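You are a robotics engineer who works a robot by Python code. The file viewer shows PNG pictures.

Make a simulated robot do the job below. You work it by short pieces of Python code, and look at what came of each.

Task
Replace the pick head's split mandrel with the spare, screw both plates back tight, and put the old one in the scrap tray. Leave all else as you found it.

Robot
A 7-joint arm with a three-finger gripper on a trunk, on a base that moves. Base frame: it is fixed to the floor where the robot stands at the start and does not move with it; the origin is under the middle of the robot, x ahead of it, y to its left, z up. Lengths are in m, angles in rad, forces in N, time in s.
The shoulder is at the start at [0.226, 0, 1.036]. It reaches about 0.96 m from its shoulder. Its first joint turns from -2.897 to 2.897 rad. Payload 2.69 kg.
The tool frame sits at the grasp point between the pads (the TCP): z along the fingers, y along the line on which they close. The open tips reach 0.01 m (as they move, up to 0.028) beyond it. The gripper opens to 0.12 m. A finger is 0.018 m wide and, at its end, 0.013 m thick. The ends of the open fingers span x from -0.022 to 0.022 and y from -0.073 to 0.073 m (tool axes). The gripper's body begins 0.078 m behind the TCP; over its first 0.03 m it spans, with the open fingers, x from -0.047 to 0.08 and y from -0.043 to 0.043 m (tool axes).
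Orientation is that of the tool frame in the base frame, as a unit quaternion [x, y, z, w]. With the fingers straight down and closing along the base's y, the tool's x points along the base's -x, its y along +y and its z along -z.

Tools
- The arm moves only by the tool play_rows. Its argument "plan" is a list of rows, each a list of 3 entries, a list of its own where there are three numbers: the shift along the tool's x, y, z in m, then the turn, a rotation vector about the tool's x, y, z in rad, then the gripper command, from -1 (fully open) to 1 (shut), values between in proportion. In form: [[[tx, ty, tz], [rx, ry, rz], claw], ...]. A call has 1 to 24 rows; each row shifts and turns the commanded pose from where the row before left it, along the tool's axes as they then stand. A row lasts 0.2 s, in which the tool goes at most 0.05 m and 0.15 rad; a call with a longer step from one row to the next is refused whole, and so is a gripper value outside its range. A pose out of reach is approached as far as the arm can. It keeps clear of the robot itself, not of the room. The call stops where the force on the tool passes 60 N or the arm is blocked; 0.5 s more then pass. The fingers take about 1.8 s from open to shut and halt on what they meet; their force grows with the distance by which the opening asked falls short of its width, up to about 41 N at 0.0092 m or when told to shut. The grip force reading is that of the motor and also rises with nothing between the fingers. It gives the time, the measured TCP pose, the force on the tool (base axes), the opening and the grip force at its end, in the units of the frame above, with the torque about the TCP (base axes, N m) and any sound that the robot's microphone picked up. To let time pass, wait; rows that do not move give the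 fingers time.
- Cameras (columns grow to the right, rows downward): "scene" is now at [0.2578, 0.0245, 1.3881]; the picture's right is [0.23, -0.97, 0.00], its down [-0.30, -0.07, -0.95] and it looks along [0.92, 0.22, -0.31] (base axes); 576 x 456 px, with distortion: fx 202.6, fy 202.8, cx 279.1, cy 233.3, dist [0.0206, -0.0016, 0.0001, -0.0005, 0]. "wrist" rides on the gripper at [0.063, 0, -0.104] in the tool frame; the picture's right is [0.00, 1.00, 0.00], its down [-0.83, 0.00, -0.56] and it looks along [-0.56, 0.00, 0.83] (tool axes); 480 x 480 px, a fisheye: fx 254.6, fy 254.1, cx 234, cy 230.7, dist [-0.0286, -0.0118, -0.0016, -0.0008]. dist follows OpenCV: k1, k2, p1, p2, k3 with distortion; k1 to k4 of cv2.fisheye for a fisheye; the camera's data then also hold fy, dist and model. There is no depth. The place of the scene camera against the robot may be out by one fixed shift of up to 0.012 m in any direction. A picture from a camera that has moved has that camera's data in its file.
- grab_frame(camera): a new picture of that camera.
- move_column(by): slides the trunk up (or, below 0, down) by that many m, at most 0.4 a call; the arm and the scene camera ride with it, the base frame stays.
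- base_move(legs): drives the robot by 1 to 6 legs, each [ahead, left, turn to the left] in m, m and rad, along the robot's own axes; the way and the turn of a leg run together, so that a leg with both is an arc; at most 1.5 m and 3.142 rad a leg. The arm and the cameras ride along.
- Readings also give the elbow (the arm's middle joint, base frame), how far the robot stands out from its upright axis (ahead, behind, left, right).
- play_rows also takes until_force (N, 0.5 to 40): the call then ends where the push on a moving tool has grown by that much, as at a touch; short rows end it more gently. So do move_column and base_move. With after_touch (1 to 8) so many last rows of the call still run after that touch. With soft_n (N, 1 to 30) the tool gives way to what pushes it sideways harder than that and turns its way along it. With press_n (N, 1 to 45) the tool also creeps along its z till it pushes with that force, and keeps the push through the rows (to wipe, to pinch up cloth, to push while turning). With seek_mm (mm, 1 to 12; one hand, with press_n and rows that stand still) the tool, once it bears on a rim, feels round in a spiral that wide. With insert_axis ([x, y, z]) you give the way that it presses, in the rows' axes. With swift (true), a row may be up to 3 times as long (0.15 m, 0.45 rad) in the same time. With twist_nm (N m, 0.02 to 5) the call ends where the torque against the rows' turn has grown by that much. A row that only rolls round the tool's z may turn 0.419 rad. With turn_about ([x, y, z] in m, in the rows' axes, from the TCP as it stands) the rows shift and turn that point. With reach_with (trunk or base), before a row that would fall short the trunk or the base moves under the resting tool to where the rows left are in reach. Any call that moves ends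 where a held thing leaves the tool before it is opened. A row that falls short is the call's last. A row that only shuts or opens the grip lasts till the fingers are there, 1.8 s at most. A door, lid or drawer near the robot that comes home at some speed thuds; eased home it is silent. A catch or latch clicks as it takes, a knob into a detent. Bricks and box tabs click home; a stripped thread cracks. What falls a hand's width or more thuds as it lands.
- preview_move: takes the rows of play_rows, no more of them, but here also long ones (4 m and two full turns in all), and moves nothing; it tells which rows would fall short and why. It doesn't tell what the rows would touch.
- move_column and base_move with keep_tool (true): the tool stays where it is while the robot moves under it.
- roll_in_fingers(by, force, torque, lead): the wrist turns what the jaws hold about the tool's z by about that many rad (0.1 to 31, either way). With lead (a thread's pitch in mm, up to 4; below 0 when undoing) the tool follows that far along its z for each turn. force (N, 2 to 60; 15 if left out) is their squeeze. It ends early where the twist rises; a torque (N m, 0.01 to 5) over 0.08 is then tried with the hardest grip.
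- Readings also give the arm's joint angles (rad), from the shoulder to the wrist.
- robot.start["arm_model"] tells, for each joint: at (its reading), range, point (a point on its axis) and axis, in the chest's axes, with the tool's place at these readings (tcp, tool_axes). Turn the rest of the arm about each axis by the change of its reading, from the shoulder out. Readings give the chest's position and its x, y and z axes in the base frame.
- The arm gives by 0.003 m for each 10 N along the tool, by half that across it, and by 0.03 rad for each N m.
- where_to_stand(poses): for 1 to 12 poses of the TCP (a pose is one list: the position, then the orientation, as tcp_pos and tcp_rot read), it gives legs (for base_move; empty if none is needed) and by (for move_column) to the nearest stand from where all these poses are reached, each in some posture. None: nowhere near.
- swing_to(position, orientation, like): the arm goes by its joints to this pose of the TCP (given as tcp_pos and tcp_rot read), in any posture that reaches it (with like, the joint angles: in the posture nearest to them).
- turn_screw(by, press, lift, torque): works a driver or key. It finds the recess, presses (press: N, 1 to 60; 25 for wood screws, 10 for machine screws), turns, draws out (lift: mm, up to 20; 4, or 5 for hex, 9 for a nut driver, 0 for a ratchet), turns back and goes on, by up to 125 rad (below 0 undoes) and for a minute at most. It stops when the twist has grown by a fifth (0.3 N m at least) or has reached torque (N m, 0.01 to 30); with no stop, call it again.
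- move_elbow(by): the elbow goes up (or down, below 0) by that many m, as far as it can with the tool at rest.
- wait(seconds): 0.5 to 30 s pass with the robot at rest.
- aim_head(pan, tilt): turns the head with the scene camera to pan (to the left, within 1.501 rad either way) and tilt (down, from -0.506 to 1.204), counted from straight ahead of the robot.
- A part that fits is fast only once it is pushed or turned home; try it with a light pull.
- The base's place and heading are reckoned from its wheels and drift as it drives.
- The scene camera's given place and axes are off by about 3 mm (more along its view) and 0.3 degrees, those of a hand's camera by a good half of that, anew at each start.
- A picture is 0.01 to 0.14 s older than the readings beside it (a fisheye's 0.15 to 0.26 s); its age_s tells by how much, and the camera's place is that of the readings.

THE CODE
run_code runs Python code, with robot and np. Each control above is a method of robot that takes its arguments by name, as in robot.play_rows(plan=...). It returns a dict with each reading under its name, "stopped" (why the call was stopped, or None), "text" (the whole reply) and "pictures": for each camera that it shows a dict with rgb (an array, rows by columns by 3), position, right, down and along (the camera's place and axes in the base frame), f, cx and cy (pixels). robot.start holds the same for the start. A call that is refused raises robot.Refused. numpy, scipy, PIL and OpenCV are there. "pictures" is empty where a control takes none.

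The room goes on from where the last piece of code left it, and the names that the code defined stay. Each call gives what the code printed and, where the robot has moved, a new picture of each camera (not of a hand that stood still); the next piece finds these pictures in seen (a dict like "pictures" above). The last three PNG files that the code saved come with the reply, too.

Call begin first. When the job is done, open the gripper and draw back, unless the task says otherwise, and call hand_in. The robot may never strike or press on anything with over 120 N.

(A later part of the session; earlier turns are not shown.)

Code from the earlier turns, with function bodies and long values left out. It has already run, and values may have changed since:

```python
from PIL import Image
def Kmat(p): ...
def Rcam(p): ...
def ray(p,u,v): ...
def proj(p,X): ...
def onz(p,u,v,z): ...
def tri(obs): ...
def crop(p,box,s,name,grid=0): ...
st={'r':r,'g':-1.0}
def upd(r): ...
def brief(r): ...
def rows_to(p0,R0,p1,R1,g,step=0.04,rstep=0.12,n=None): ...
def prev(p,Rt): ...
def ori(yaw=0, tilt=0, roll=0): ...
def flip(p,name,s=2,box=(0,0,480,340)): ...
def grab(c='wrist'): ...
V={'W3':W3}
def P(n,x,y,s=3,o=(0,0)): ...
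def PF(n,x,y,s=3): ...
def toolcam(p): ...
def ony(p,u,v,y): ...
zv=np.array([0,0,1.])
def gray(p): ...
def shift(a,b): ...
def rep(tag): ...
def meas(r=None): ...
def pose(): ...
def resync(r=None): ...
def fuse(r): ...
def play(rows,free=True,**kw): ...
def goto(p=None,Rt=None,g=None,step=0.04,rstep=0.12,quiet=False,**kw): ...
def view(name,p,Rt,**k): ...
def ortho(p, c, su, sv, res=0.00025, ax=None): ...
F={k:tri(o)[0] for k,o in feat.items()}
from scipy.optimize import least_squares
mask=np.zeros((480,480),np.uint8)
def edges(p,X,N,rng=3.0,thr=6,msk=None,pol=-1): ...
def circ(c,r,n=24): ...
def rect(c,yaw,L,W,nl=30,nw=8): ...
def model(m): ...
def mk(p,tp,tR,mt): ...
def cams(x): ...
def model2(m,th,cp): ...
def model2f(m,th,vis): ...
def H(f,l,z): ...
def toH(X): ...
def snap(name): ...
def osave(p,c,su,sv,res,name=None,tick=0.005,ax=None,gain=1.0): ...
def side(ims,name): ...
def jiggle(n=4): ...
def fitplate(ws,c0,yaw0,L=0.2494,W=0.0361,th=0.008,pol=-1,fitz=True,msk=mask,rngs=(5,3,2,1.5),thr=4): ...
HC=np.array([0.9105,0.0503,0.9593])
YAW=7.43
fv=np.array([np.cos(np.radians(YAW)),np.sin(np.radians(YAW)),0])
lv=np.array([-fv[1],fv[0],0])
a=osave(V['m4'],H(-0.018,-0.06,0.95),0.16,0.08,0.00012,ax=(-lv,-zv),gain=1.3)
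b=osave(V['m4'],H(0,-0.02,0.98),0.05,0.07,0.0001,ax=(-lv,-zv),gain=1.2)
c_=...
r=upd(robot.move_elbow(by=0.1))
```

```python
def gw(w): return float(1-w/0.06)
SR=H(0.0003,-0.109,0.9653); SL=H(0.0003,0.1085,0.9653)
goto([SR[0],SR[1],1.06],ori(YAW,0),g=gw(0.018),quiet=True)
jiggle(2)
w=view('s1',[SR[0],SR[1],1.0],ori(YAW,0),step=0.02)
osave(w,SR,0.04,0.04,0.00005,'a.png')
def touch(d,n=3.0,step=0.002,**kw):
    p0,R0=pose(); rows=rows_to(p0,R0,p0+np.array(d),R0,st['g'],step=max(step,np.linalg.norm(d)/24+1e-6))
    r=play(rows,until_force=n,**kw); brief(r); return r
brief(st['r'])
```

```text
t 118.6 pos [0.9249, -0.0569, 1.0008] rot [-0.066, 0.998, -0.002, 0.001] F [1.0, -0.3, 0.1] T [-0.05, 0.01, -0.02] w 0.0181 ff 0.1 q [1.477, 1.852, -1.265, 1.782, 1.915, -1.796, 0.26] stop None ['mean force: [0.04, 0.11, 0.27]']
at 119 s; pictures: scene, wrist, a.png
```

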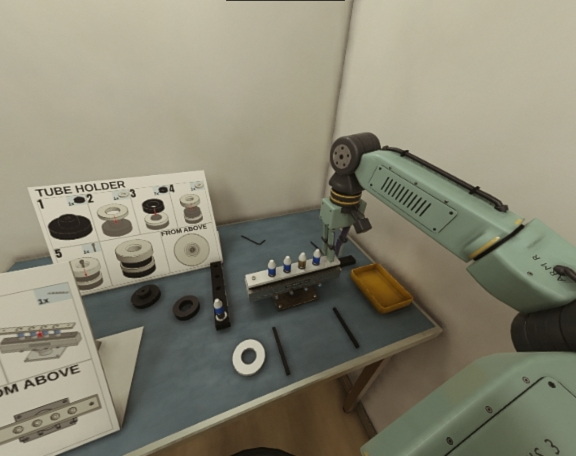

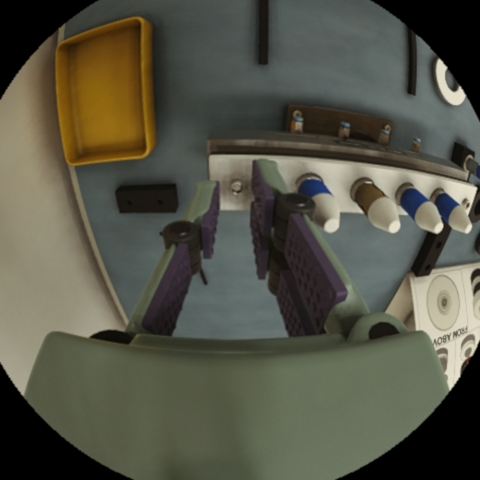

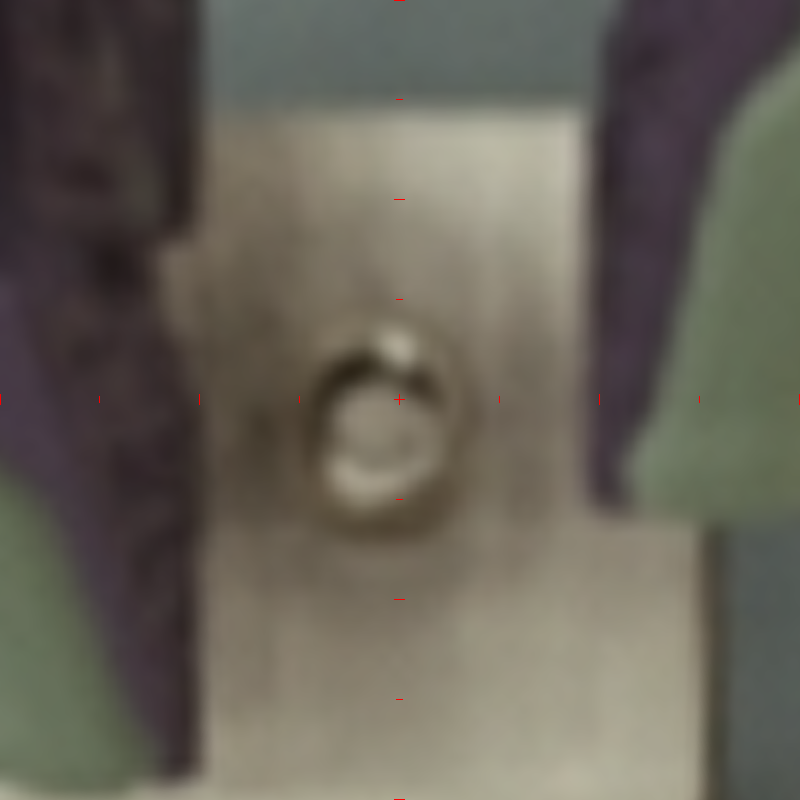

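```python
SR=H(0.0001,-0.1085,0.9653)
goto([SR[0],SR[1],0.993],quiet=True)
r=touch([0,0,-0.012],3.0,step=0.0007); print(r['text'])
w=snap('s2'); brief(st['r']); print(w['given']['position'])
crop(w,(190,140,290,240),8,'a.png',10); print(proj(w,SR))
```

```text
t 122.0 pos [0.9235, -0.0563, 0.9874] rot [-0.066, 0.998, -0.001, 0.001] F [-0.5, -0.5, -0.3] T [0.03, 0.0, 0.0] w 0.0181 ff 0.1 q [1.478, 1.831, -1.279, 1.805, 1.895, -1.784, 0.271] stop stopped in row 12: the force on the tool changed by as much as was asked; the commanded pose now lies on the row's line, as far along as the tool got ["joints allow a turn about the tool's z of: [1.222, -3.316]", "stopped in row 12: the force on the tool changed by as much as was asked; the commanded pose now lies on the row's line, as far along as the tool got"]
time_s: 122.0
tcp_pos: [0.9235, -0.0563, 0.9874]
tcp_rot: [-0.066, 0.998, -0.001, 0.001]
contact_force: [-0.5, -0.5, -0.3]
wrist_torque: [0.03, 0.0, 0.0]
width: 0.0181
finger_force: 0.1
joint angles: [1.478, 1.831, -1.279, 1.805, 1.895, -1.784, 0.271]
elbow: [0.589, -0.1627, 1.138]
joints allow a turn about the tool's z of: [1.222, -3.316]
trunk travel left (down, up): [-0.611, 0.002]
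robot x, y, heading: [0.2962, 0.1802, 0.004]
stands out: [0.675, 0.306, 0.306, 0.411]
chest position: [0.4228, 0.1792, 1.034]
chest axes: [[1.0, 0.0016, 0.0001], [-0.0016, 1.0, 0.0], [-0.0001, 0.0, 1.0]]
head pan, tilt: [-0.199, 0.648]
stopped in row 12: the force on the tool changed by as much as was asked; the commanded pose now lies on the row's line, as far along as the tool got
t 122.5 pos [0.9235, -0.0564, 0.9874] rot [-0.066, 0.998, -0.001, 0.001] F [-0.5, 0.0, 0.7] T [0.03, 0.04, -0.02] w 0.0181 ff 0.1 q [1.478, 1.831, -1.279, 1.805, 1.895, -1.784, 0.271] stop None ['mean force: [-0.36, -0.12, 0.36]']
[ 0.8621 -0.0649  1.0932]
[232.9255 200.116 ]
at 123 s; pictures: scene, wrist, a.png
```

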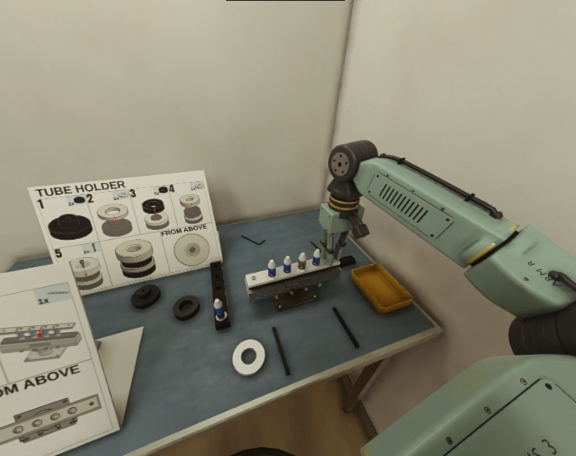

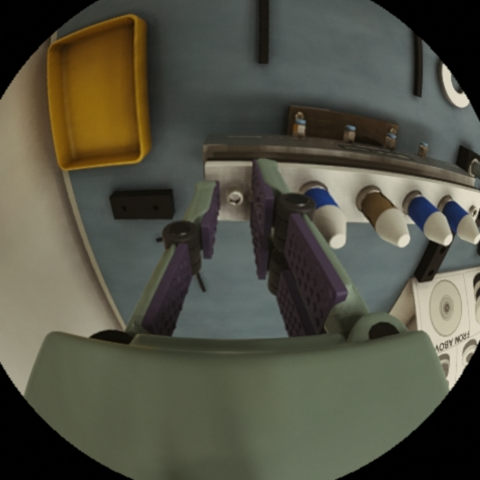

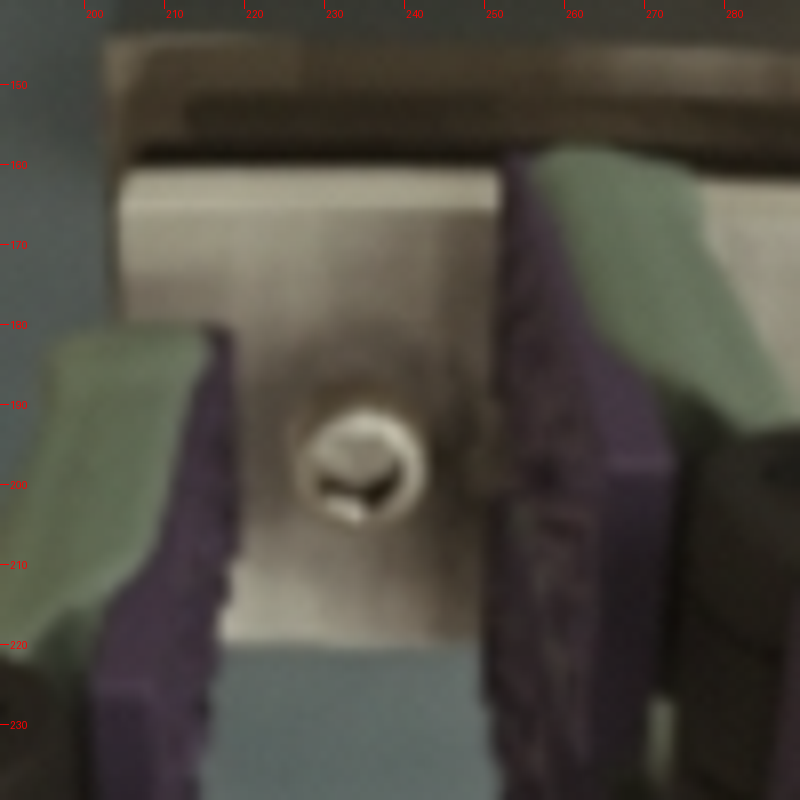

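```python
def touch(d,n=3.0,step=0.001,quiet=False,**kw):
    p0,R0=pose(); n0=st['n']; d=np.array(d,float); rows=rows_to(p0,R0,p0+d,R0,st['g'],step=max(step,np.linalg.norm(d)/24+1e-6))
    r=play(rows,until_force=n,**kw)
    if r['stopped'] and "on the row's line" in r['stopped']:
        u=d/np.linalg.norm(d); st['p']=p0+u*((meas(r)[0]-p0)@u); st['R']=R0; st['n']=min(n0,6)
    if not quiet: brief(r)
    return r
def brief(r):
    ex=[l for l in r['text'].split('\n') if not any(l.startswith(k) for k in ('time_s','tcp_','contact_force','wrist_torque','width','finger_force','joint angles','elbow','trunk travel','robot x','stands out','chest','head pan','at ','joints allow'))]
    print('t',r['time_s'],'H',toH(r['tcp_pos']),'rot',r['tcp_rot'],'F',r['contact_force'],'T',r['wrist_torque'],'w',r['width'],'ff',r['finger_force'],'q7',r['joint angles'][6],ex)
def grip(g,n=2):
    r=play([[[0,0,0],[0,0,0],float(g)]]*n,free=False); brief(r); return r
st['p']=np.array([SR[0],SR[1],0.9876]); st['R']=ori(YAW,0); st['n']=8
goto(st['p']+[0,0,0.0005],quiet=True)
grip(1.0,3)
snap('g0')
for i in range(8):
    r=play([[[0,0,0],[0,0,-0.02],1.0]],free=False); brief(r)
    if abs(r['wrist_torque'][2])>0.8: break
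snap('g1')
ims=[Image.fromarray(V[n]['rgb']).crop((195,150,275,240)).resize((640,720),Image.BICUBIC) for n in('g0','g1')]; side(ims,'a.png')
```

```text
t 124.2 H [-0.0005 -0.1113  0.9882] rot [-0.065, 0.998, -0.003, 0.002] F [3.2, -4.5, 0.1] T [-0.08, -0.03, 0.01] w 0.0053 ff 39.8 q7 0.269 ['mean force: [1.49, -2.88, 0.14]']
t 125.2 H [-0.0005 -0.1114  0.9882] rot [-0.07, 0.998, -0.002, 0.003] F [2.2, -4.6, 0.0] T [-0.13, -0.05, 0.0] w 0.0053 ff 40.1 q7 0.257 []
t 125.8 H [-0.0004 -0.1114  0.9882] rot [-0.083, 0.997, -0.002, 0.002] F [1.9, -3.9, -0.2] T [-0.15, 0.04, -0.07] w 0.0053 ff 39.6 q7 0.232 []
t 126.3 H [-0.0004 -0.1113  0.9883] rot [-0.092, 0.996, -0.001, 0.002] F [1.6, -5.9, -0.3] T [-0.01, -0.09, -0.07] w 0.0053 ff 40.2 q7 0.215 []
t 126.9 H [-0.0004 -0.1114  0.9883] rot [-0.104, 0.995, -0.001, 0.002] F [2.7, -4.5, -1.0] T [-0.16, 0.07, -0.02] w 0.0053 ff 39.7 q7 0.192 []
t 127.2 H [-0.0004 -0.1113  0.9883] rot [-0.11, 0.994, -0.003, 0.003] F [2.9, -4.5, -0.7] T [-0.05, -0.01, -0.04] w 0.0053 ff 40.2 q7 0.182 []
t 127.6 H [-0.0003 -0.1115  0.9883] rot [-0.122, 0.992, 0.001, 0.001] F [2.2, -3.0, -0.1] T [-0.06, -0.04, -0.06] w 0.0053 ff 40.0 q7 0.155 []
t 128.0 H [-0.0003 -0.1114  0.9883] rot [-0.132, 0.991, 0.0, 0.002] F [2.2, -5.1, 0.0] T [-0.04, -0.09, -0.06] w 0.0053 ff 39.9 q7 0.136 []
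t 128.5 H [-0.0002 -0.1114  0.9884] rot [-0.144, 0.99, 0.0, 0.002] F [2.8, -3.5, 1.7] T [0.0, -0.11, -0.03] w 0.0053 ff 39.7 q7 0.103 []
at 129 s; pictures: scene, wrist, a.png
```

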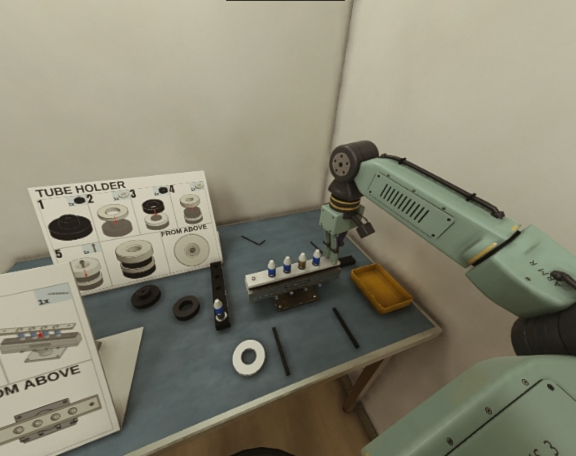

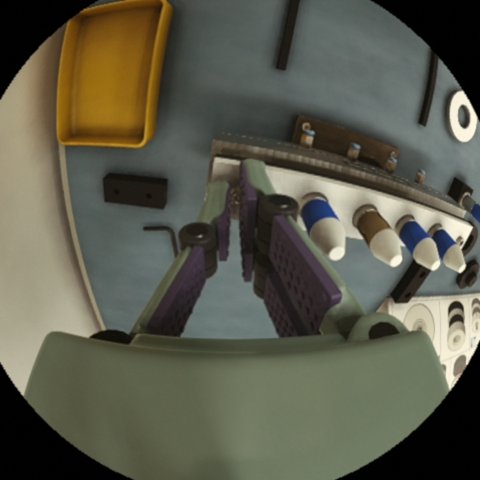

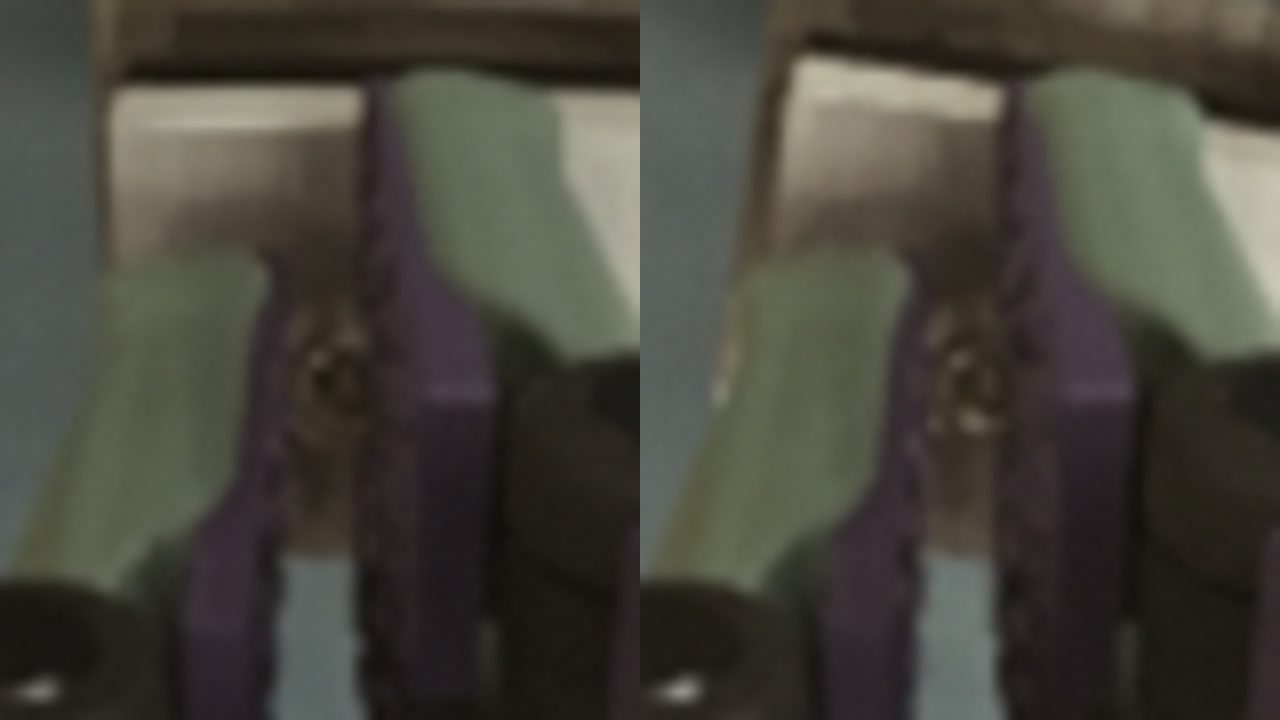

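```python
for i in range(6):
    r=play([[[0,0,0],[0,0,-0.06],1.0]],free=False); brief(r)
    if abs(r['wrist_torque'][2])>0.8: break
grip(gw(0.018),3)
goto(st['p']+[0,0,0.03],step=0.015,quiet=True)
def closeup(S,name,z=0.95):
    sg=np.sign(toH(S)[1]); t=S+0.066*fv+sg*0.008*lv
    goto([t[0],t[1],max(st['p'][2],1.02)],ori(YAW,0),g=gw(0.012),quiet=True)
    w=view(name,[t[0],t[1],z],ori(YAW,0),step=0.025)
    return osave(w,S,0.024,0.024,0.00004,gain=1.2)
a=closeup(SR,'c1'); side([osave(V['k0'],np.array([0.9256,-0.057,0.9655]),0.024,0.024,0.00004,gain=1.2),a],'a.png')
```

```text
t 129.6 H [-0.0002 -0.1113  0.9884] rot [-0.172, 0.985, -0.002, 0.003] F [2.6, -3.3, -0.9] T [-0.01, -0.01, -0.04] w 0.0053 ff 40.3 q7 0.049 []
t 130.3 H [-0.0001 -0.1114  0.9884] rot [-0.204, 0.979, 0.0, 0.003] F [2.6, -2.6, -0.3] T [-0.09, 0.01, -0.04] w 0.0053 ff 39.7 q7 -0.012 []
t 130.8 H [ 0.     -0.1113  0.9885] rot [-0.231, 0.973, -0.002, 0.002] F [4.8, -6.0, -0.5] T [-0.09, -0.2, -0.03] w 0.0053 ff 39.9 q7 -0.061 []
t 131.3 H [ 0.     -0.1112  0.9885] rot [-0.261, 0.965, -0.004, 0.004] F [5.0, -6.2, -0.3] T [-0.06, -0.2, -0.04] w 0.0053 ff 39.5 q7 -0.122 []
t 131.8 H [ 0.0014 -0.1099  0.988 ] rot [-0.29, 0.957, 0.0, 0.003] F [5.9, -4.6, 0.1] T [0.01, -0.16, -0.08] w 0.0053 ff 40.0 q7 -0.194 []
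t 132.3 H [ 0.0015 -0.1098  0.9881] rot [-0.317, 0.948, -0.002, 0.003] F [3.8, -3.5, -0.2] T [-0.01, -0.16, -0.07] w 0.0053 ff 39.4 q7 -0.248 []
t 133.6 H [ 0.0015 -0.1099  0.988 ] rot [-0.319, 0.948, -0.001, 0.003] F [-0.1, 0.2, -0.3] T [-0.02, 0.02, -0.04] w 0.018 ff 0.1 q7 -0.25 ['mean force: [-0.15, -0.19, 0.42]']
at 137 s; pictures: scene, wrist, a.png
```

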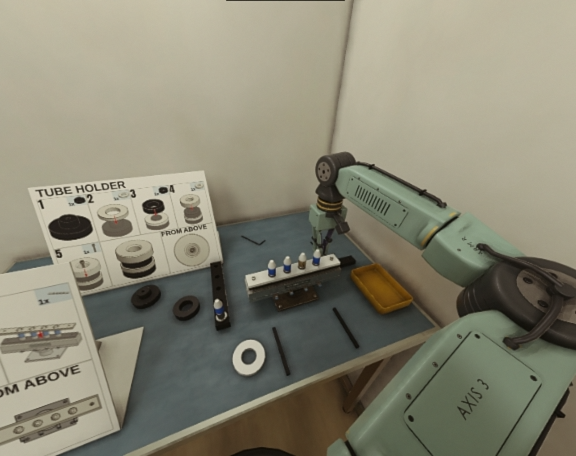

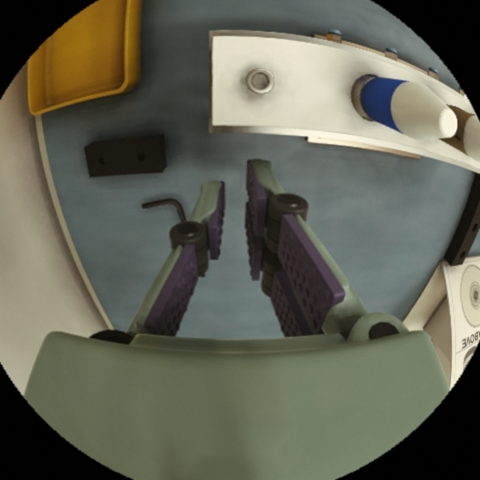

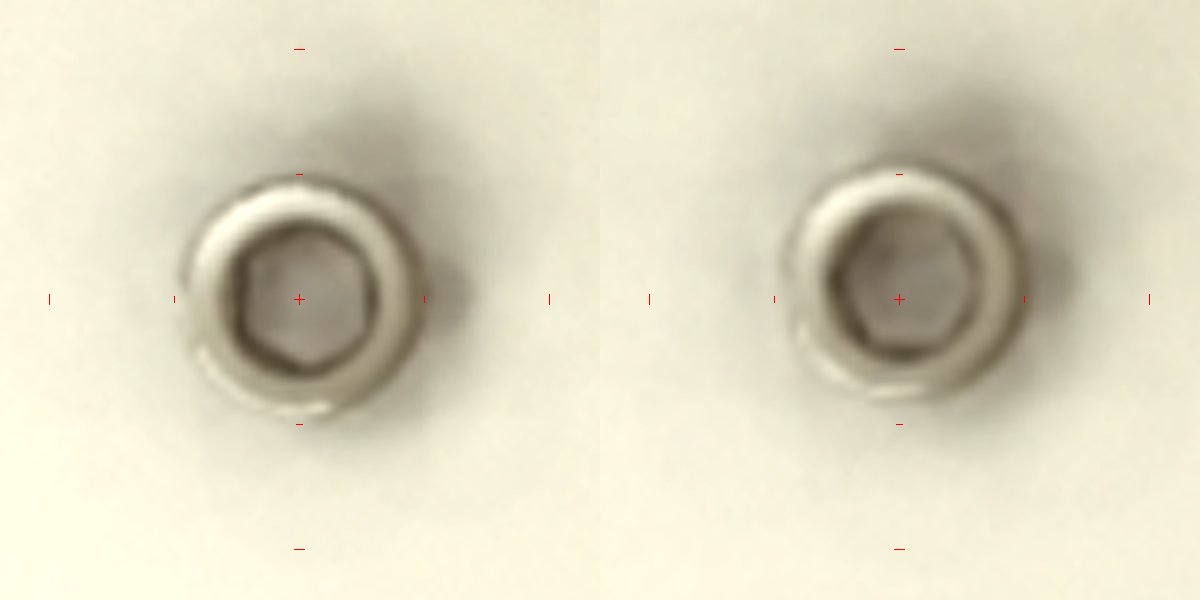

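```python
SR=H(0.0004,-0.1088,0.9653)
goto(st['p']*[1,1,0]+[0,0,1.02],quiet=True)
goto([SR[0],SR[1],1.02],g=gw(0.018),quiet=True); jiggle(2)
goto([SR[0],SR[1],0.9885],step=0.01)
r=upd(robot.roll_in_fingers(by=-12.5,force=15,lead=-1.0)); print(r['text']); resync(r)
w=snap('r1'); crop(w,(190,140,290,240),8,'a.png',10)
```

```text
t 142.4 H [ 0.0016 -0.1095  0.9885] rot [-0.068, 0.998, 0.002, 0.0] F [1.0, 0.6, -0.2] T [0.02, -0.02, 0.01] w 0.0179 ff 0.0 q7 0.241 []
time_s: 209.9
tcp_pos: [0.9237, -0.0559, 0.9915]
tcp_rot: [0.993, 0.117, -0.002, 0.001]
contact_force: [0.9, -0.4, 0.5]
mean force: [0.06, 0.14, -0.1]
wrist_torque: [0.03, -0.01, 0.01]
width: 0.0327
finger_force: 0.1
joint angles: [1.389, 1.613, -1.11, 1.806, 1.73, -2.011, -2.913]
elbow: [0.6194, -0.1689, 1.0688]
trunk travel left (down, up): [-0.615, -0.002]
robot x, y, heading: [0.2976, 0.1774, 0.001]
stands out: [0.714, 0.306, 0.306, 0.411]
chest position: [0.4228, 0.1779, 1.0386]
chest axes: [[1.0, 0.0016, 0.0], [-0.0016, 1.0, 0.0], [0.0, 0.0, 1.0]]
head pan, tilt: [-0.199, 0.648]
fingers rolled: -6.126
strokes: 7
at 210 s; pictures: scene, wrist, a.png
```

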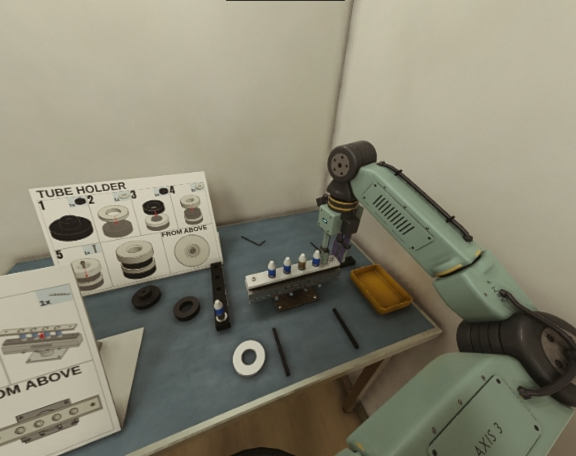

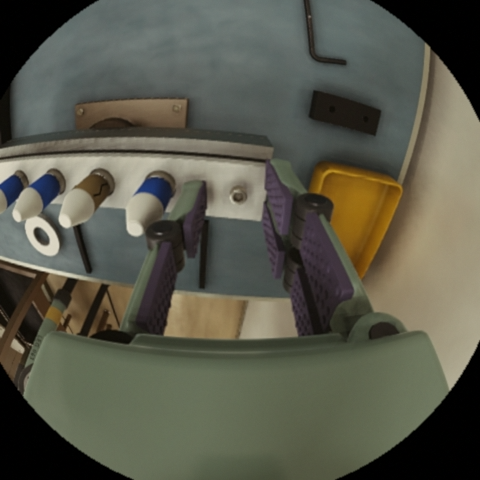

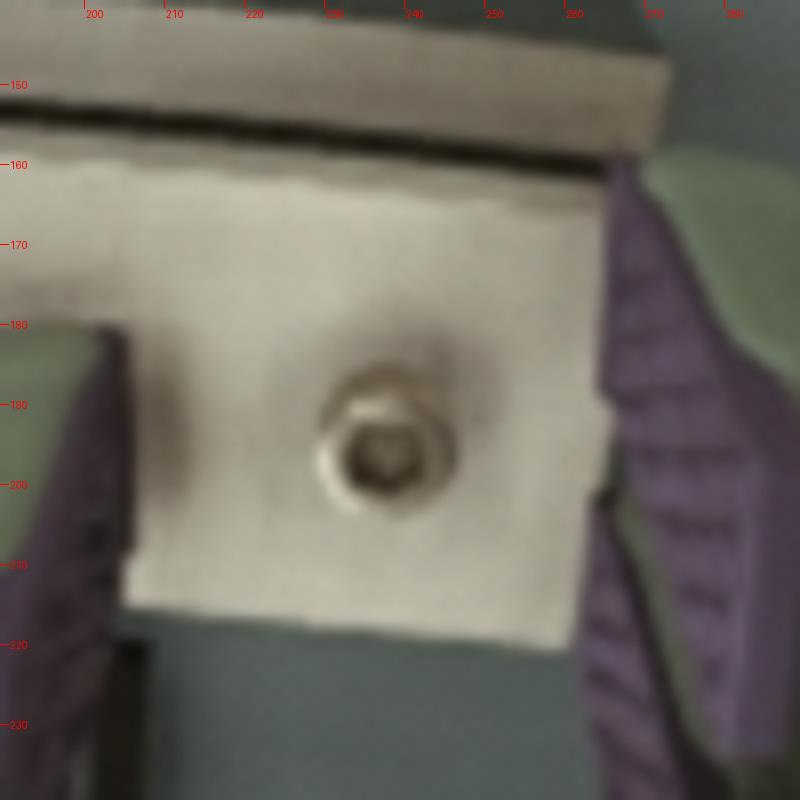

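```python
def yawof(Rt): 
    x_=Rt.apply([-1,0,0]); return np.degrees(np.arctan2(x_[1],x_[0]))
def roll(ang,dz=0.0,g=None,about=(0,0,0),step=0.35,free=True,**kw):
    n=int(np.ceil(abs(ang)/step)); g=st['g'] if g is None else g
    rows=[[[0,0,-dz/n],[0,0,ang/n],g] for _ in range(n)]
    if any(about): kw['turn_about']=list(about)
    return play(rows,free=free,**kw)
jiggle(2)
r=roll(np.radians(186),g=gw(0.018)); brief(r); print(yawof(st['R']),st['r']['joint angles'],st['r']['elbow'])
r=upd(robot.move_elbow(by=0.06)); print(r['joint angles'],r['elbow']); 
jiggle(2)
goto([SR[0],SR[1],0.990],ori(YAW,0))
print(st['r']['text'])
print(robot.preview_move(plan=[[[0,0,0],[0,0,0.3],st['g']]]*9)['text'])
w=snap('r2'); crop(w,(190,140,290,240),8,'a.png',10); print(proj(w,SR+[0,0,0.001]))
```

```text
t 215.3 H [ 0.0002 -0.1069  0.9912] rot [-0.065, 0.998, -0.001, -0.002] F [-0.1, 0.8, 0.1] T [-0.01, -0.01, -0.01] w 0.0182 ff 0.0 q7 0.234 []
7.479694396530928 [1.506, 1.937, -1.36, 1.806, 1.977, -1.682, 0.234] [0.5811, -0.1535, 1.1731]
[1.513, 1.972, -1.388, 1.808, 2.004, -1.649, 0.216] [0.5748, -0.1471, 1.184]
t 218.4 H [ 0.0008 -0.1087  0.9882] rot [-0.066, 0.998, 0.001, 0.002] F [-0.3, 0.2, 0.3] T [-0.03, 0.02, 0.03] w 0.0182 ff 0.1 q7 0.222 []
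time_s: 218.4
tcp_pos: [0.9254, -0.0574, 0.9882]
tcp_rot: [-0.066, 0.998, 0.001, 0.002]
contact_force: [-0.3, 0.2, 0.3]
wrist_torque: [-0.03, 0.02, 0.03]
width: 0.0182
finger_force: 0.1
joint angles: [1.511, 1.941, -1.367, 1.805, 1.983, -1.665, 0.222]
elbow: [0.579, -0.1507, 1.1773]
joints allow a turn about the tool's z of: [0.175, -3.316]
trunk travel left (down, up): [-0.615, -0.002]
robot x, y, heading: [0.2976, 0.1774, 0.001]
stands out: [0.676, 0.306, 0.306, 0.403]
chest position: [0.4235, 0.1773, 1.0393]
chest axes: [[1.0, 0.0016, 0.0], [-0.0016, 1.0, 0.0001], [0.0, -0.0001, 1.0]]
head pan, tilt: [-0.199, 0.648]
every row is in reach
[234.5775 197.3826]
at 219 s; pictures: scene, wrist, a.png
```

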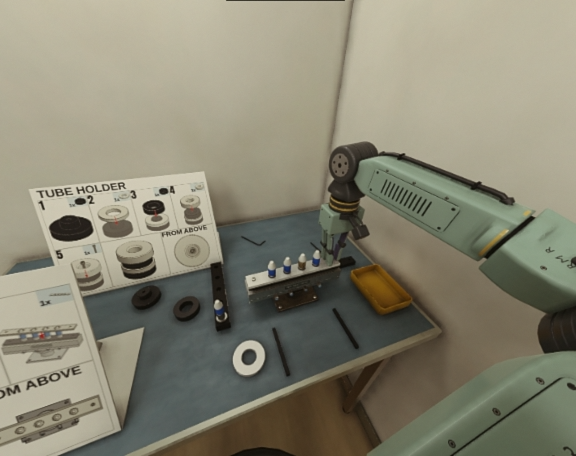

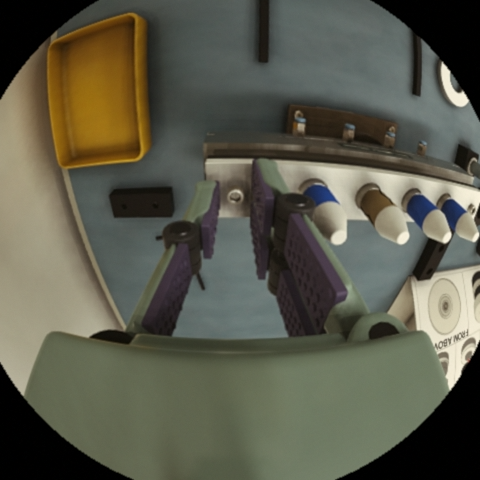

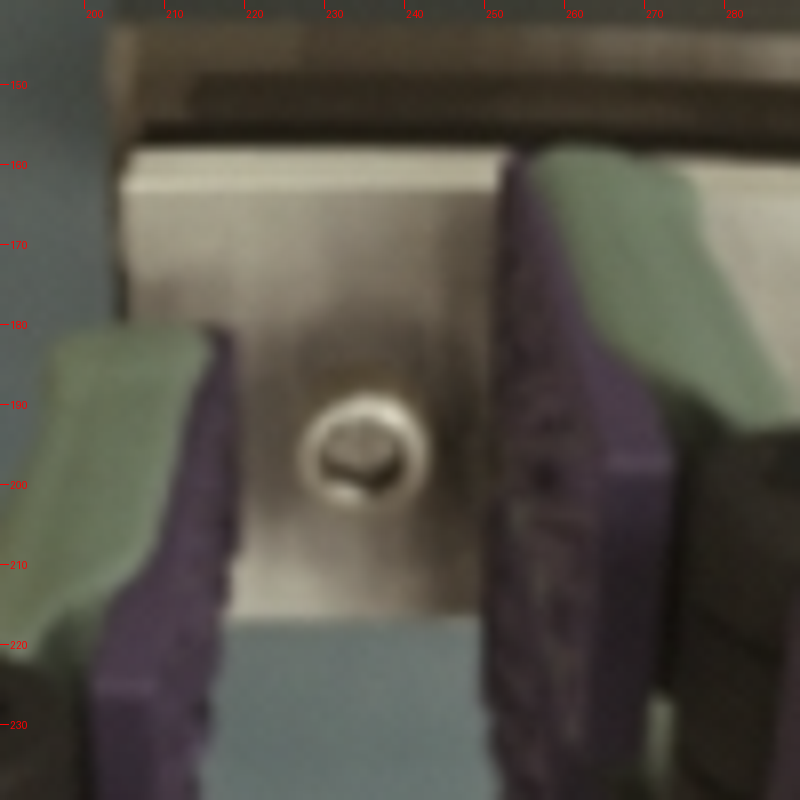

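```python
import re
def mf(r):
    return np.array(r['mean force']) if 'mean force' in r else np.array(r['contact_force'])
def still(n=3,g=None):
    return play([[[0,0,0],[0,0,0],st['g'] if g is None else float(g)]]*n,free=False)
ECC=np.array([0,0.0011,0])
def over(S,z,Rt):
    p=np.array([S[0],S[1],z])-Rt.apply(ECC); return p
def undo_stroke(S,z,A=3.05,gs=gw(0.003),pull=True):
    R0=ori(YAW,0); goto(over(S,z,R0),R0,quiet=True)
    r=still(3,gs); f0=mf(r); w0=r['width']; ff=r['finger_force']
    r=roll(-A,dz=A/2/np.pi*0.001,about=ECC,free=False,step=0.3); f1=r['contact_force']; t1=r['wrist_torque'][2]
    if r['stopped'] or 'out of reach' in r['text']: brief(r); return 'stop'
    fa=mf(still(3)); fp=None
    if pull:
        r=play([[[0,0,-0.002],[0,0,0],gs]]+[[[0,0,0],[0,0,0],gs]]*3,free=False); fp=mf(r)
    print('w',w0,'ff',ff,'F0',f0,'F1',fa,'Tz',t1,'pull',fp,'w',r['width'])
    if pull and fp[2]>-1.2: return 'free'
    if pull: play([[[0,0,0.002],[0,0,0],gs]],free=False)
    still(2,gw(0.018))
    r=roll(A,about=ECC,step=0.4)
    if r['stopped'] or 'out of reach' in r['text']: brief(r); return 'stop'
for i in range(3):
    o=undo_stroke(SR,0.9895)
    if o: print(o); break
brief(st['r'])
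```

```text
w 0.0057 ff 28.3 F0 [-0.22 -0.59 -0.08] F1 [ 0.26  2.68 -0.15] Tz -0.03 pull [-2.41  3.39 -3.17] w 0.0049
w 0.0055 ff 15.6 F0 [-0.36 -0.29  0.31] F1 [-2.09  2.58  2.73] Tz -0.06 pull [-1.76  2.45  0.42] w 0.0052
free
t 233.9 H [ 0.0013 -0.1075  0.9917] rot [1.0, 0.024, 0.0, -0.001] F [-2.3, 3.1, 0.9] T [0.05, 0.03, 0.03] w 0.0052 ff 15.1 q7 -2.773 ['mean force: [-1.76, 2.45, 0.42]']
at 234 s; pictures: scene, wrist
```

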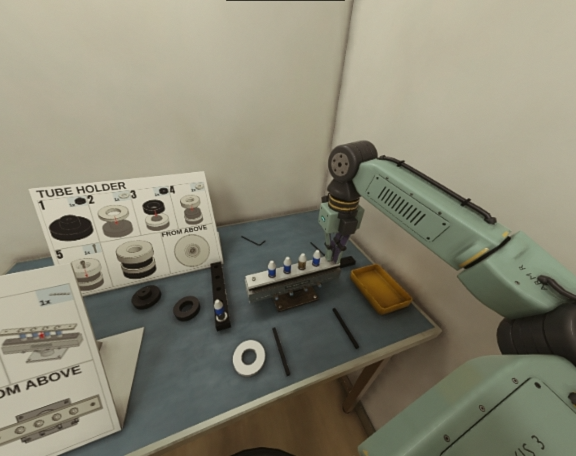

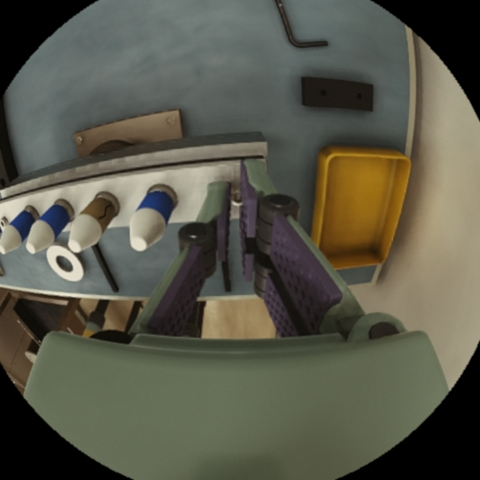

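```python
gs=st['g']
r=play([[[0,0,-0.0015],[0,0,0],gs]]+[[[0,0,0],[0,0,0],gs]]*3,free=False); brief(r)
w=snap('r3'); crop(w,(190,140,290,240),8,'a.png',10)
```

```text
t 234.8 H [ 0.0013 -0.1075  0.9917] rot [1.0, 0.024, -0.001, -0.001] F [-2.1, 2.4, -3.3] T [0.05, 0.07, -0.02] w 0.0052 ff 15.4 q7 -2.775 ['mean force: [-2.07, 2.97, -3.81]']
at 235 s; pictures: scene, wrist, a.png
```

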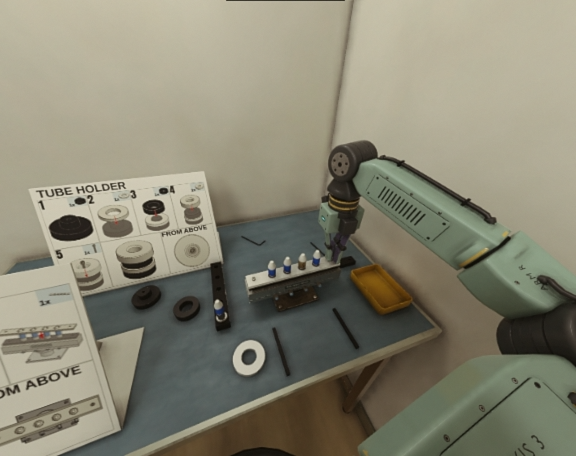

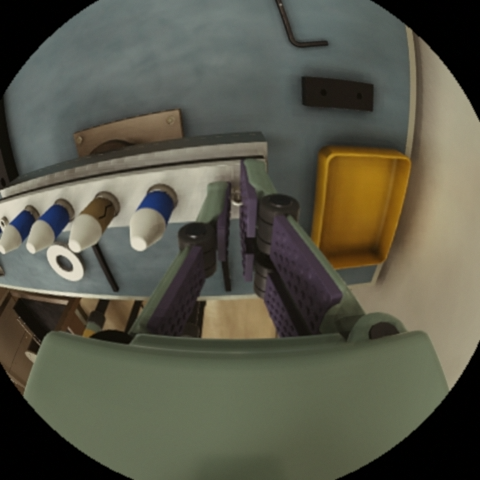

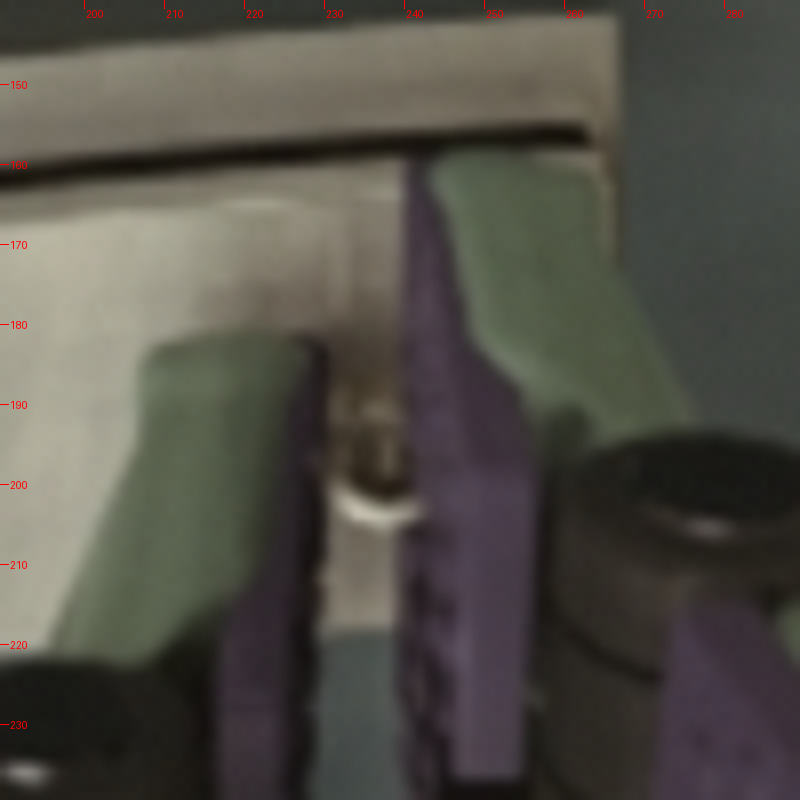

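```python
play([[[0,0,0.0035],[0,0,0],gs]],free=False); still(2,gw(0.018)); roll(3.05,about=ECC,step=0.4)
ECC=np.array([0,0.0014,0])
def undo_stroke(S,z,A=3.05,gs=gw(0.003)):
    R0=ori(YAW,0); goto(over(S,z,R0),R0,quiet=True)
    r=still(3,gs); f0=mf(r); w0=r['width']; ff=r['finger_force']
    r=roll(-A,dz=A/2/np.pi*0.001,about=ECC,free=False,step=0.3); t1=r['wrist_torque'][2]
    if r['stopped'] or 'out of reach' in r['text']: brief(r); return 'stop'
    fa=mf(still(3)); d=0.002+max(0,fa[2])*0.0004
    r=play([[[0,0,-d],[0,0,0],gs]]+[[[0,0,0],[0,0,0],gs]]*3,free=False); fp=mf(r)
    if fp[2]>-2.0:
        d+=0.0015; r=play([[[0,0,-0.0015],[0,0,0],gs]]+[[[0,0,0],[0,0,0],gs]]*3,free=False); fp=mf(r)
    print('w',w0,'ff',ff,'F0',f0,'F1',fa,'Tz',t1,'pull',round(d,4),fp,'w',r['width'])
    if fp[2]>-2.0: return 'free'
    play([[[0,0,d],[0,0,0],gs]],free=False)
    still(2,gw(0.018))
    r=roll(A,about=ECC,step=0.4)
    if r['stopped'] or 'out of reach' in r['text']: brief(r); return 'stop'
nR=2
for i in range(8):
    o=undo_stroke(SR,0.9895); nR+=1
    if o: print(o); break
brief(st['r']); print(nR)
w=snap('r4'); crop(w,(190,140,290,240),8,'a.png',10); print([proj(w,SR+[0,0,k*0.001]) for k in (0,3,6,9)])
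```

```text
w 0.0071 ff 17.8 F0 [-1.01  0.52  0.33] F1 [-0.68  0.37  0.04] Tz -0.03 pull 0.002 [-3.22  1.05 -4.9 ] w 0.0068
w 0.0069 ff 16.7 F0 [-0.51  0.36  0.1 ] F1 [-0.91 -0.02  0.13] Tz 0.0 pull 0.0021 [-0.62  0.17 -2.86] w 0.0069
w 0.007 ff 16.3 F0 [-0.96  1.31 -0.17] F1 [-1.09 -0.28  0.41] Tz -0.03 pull 0.0022 [-2.94  1.05 -4.76] w 0.0067
w 0.0072 ff 15.2 F0 [-0.76  0.2   0.23] F1 [-1.45  0.4  -0.03] Tz -0.04 pull 0.002 [-3.46  1.08 -4.51] w 0.0066
w 0.0068 ff 16.3 F0 [-0.84  0.16  0.77] F1 [-0.76  0.56 -0.16] Tz -0.01 pull 0.002 [-0.58  1.11 -4.95] w 0.0068
w 0.0065 ff 17.2 F0 [-0.44  0.78  0.64] F1 [-1.28  0.27  0.06] Tz -0.04 pull 0.002 [-3.36  1.2  -4.4 ] w 0.0062
w 0.0063 ff 34.9 F0 [0.32 0.07 2.36] F1 [ 0.   -0.13  0.13] Tz 0.03 pull 0.0036 [-0.1   0.15 -0.08] w 0.0063
free
t 301.7 H [-0.0003 -0.1066  0.9904] rot [1.0, 0.024, 0.001, -0.002] F [-0.2, 1.1, 0.6] T [0.0, 0.0, 0.02] w 0.0063 ff 34.5 q7 -2.772 ['mean force: [-0.1, 0.15, -0.08]']
9
[array([237.6277, 194.1512]), array([237.6916, 196.418 ]), array([237.7577, 198.7708]), array([237.826 , 201.2143])]
at 302 s; pictures: scene, wrist, a.png
```

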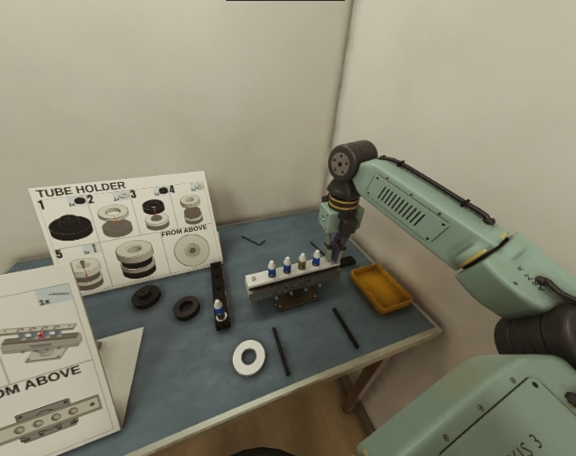

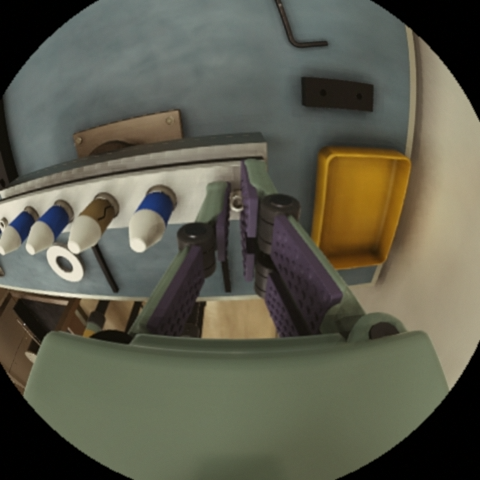

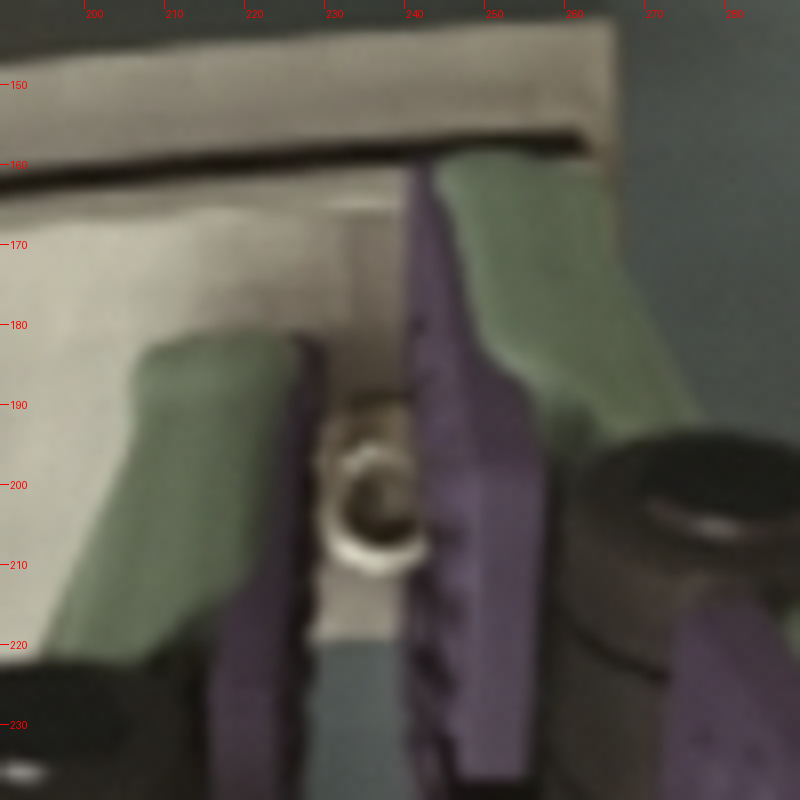

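```python
gs=st['g']
for i in range(3):
    r=play([[[0,0,-0.004],[0,0,0],gs]]*3+[[[0,0,0],[0,0,0],gs]]*2,free=False); brief(r); print(st['p'][2])
    if np.linalg.norm(mf(r))>4: break
w=snap('r5'); crop(w,(190,110,290,240),8,'a.png',10)
S=grab('scene'); crop(S,(300,210,370,280),10,'b.png')
```

```text
t 303.3 H [ 0.0004 -0.1079  1.0021] rot [1.0, 0.024, 0.0, -0.002] F [0.3, -0.3, 0.1] T [0.0, 0.01, 0.02] w 0.0063 ff 35.1 q7 -2.773 ['mean force: [0.15, 0.19, -0.02]']
1.0055374225764298
t 304.4 H [ 0.0013 -0.1071  1.0144] rot [1.0, 0.024, 0.001, -0.002] F [-0.4, 0.7, 0.6] T [0.02, 0.0, -0.02] w 0.0063 ff 34.6 q7 -2.78 ['mean force: [-0.22, 0.16, 0.24]']
1.0175374225764298
t 305.5 H [ 0.0006 -0.1066  1.0257] rot [1.0, 0.024, 0.0, -0.002] F [-0.3, -0.4, 0.5] T [-0.02, 0.01, 0.0] w 0.0063 ff 34.7 q7 -2.784 ['mean force: [0.57, 0.39, -0.71]']
1.0295374225764298
at 306 s; pictures: scene, wrist, a.png, b.png
```

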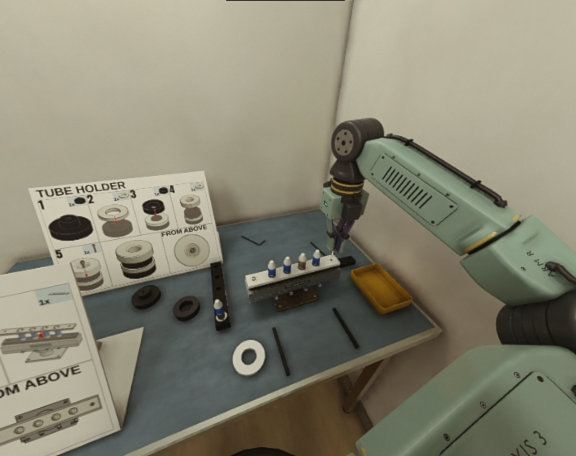

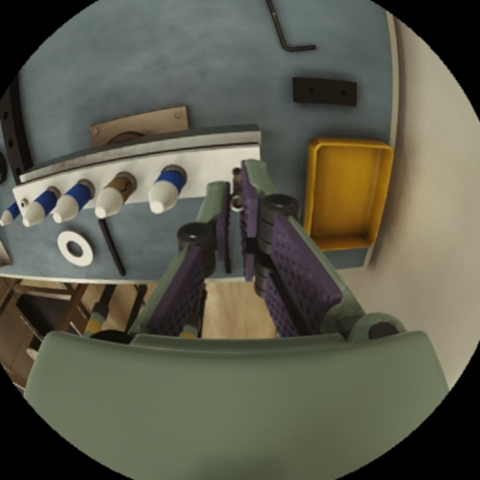

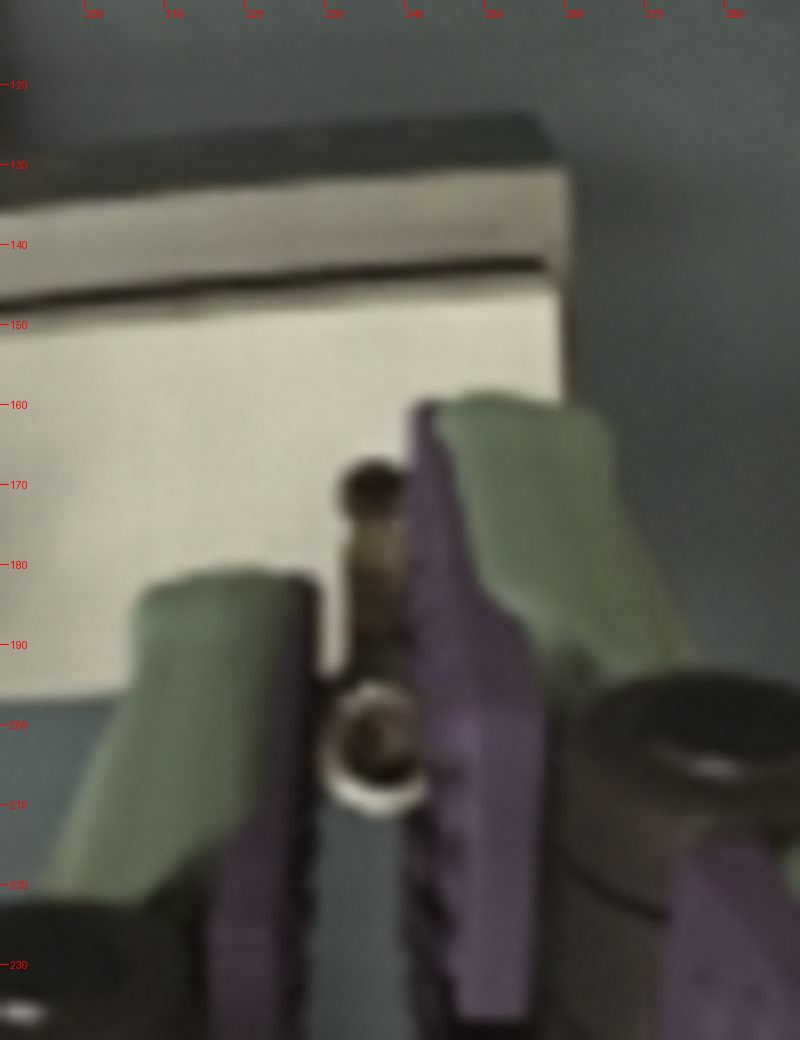

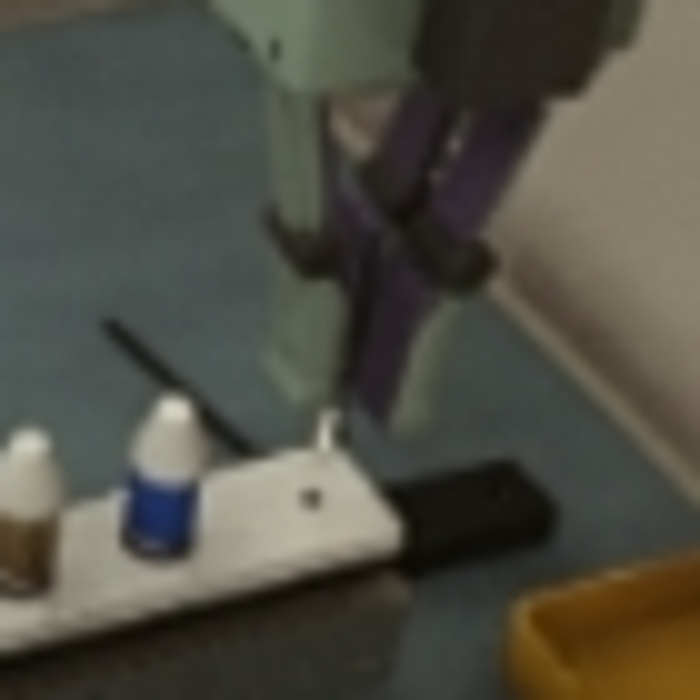

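```python
def recal(n=3,d=0.005):
    # re-estimate the commanded pose from several fresh readings
    resync(); st['n']=0.5
    for i in range(n):
        play([[[0,0,-d],[0,0,0],st['g']]]); play([[[0,0,d],[0,0,0],st['g']]])
resync(); goto(st['p']+[0,0,0.03],quiet=True)
roll(3.05,about=ECC,step=0.25); recal(2)
print('table edge',toH(onz(V['r2'],52,120,0.86)),toH(onz(V['r2'],64,180,0.86)),toH(onz(V['r2'],110,290,0.86)))
B1=np.array([0.9935,-0.1635,0.876]);B2=np.array([0.989,-0.1285,0.876]); Bm=(B1+B2)/2
w=view('b1',[Bm[0]+0.03,Bm[1],1.03],ori(YAW,0),step=0.03)
w2=view('b2',[Bm[0]+0.05,Bm[1],0.94],ori(YAW,0),step=0.02); print(st['r']['elbow'],st['r']['stands out'])
w3=view('b3',[Bm[0],Bm[1],0.945],ori(YAW,0),step=0.02); print(st['r']['elbow'],st['r']['stands out'])
im=Image.new('RGB',(900,1200))
for i,k in enumerate((w,w2,w3)): im.paste(osave(k,Bm,0.09,0.04,0.0001,gain=2.5),(0,400*i))
im.save('a.png')
```

```text
table edge [-0.0504 -0.3077  0.86  ] [ 0.0242 -0.307   0.86  ] [ 0.204  -0.2941  0.86  ]
[0.6839, -0.1349, 1.1176] [0.792, 0.306, 0.306, 0.395]
[0.6349, -0.1543, 1.1229] [0.741, 0.306, 0.306, 0.407]
at 317 s; pictures: scene, wrist, a.png
```

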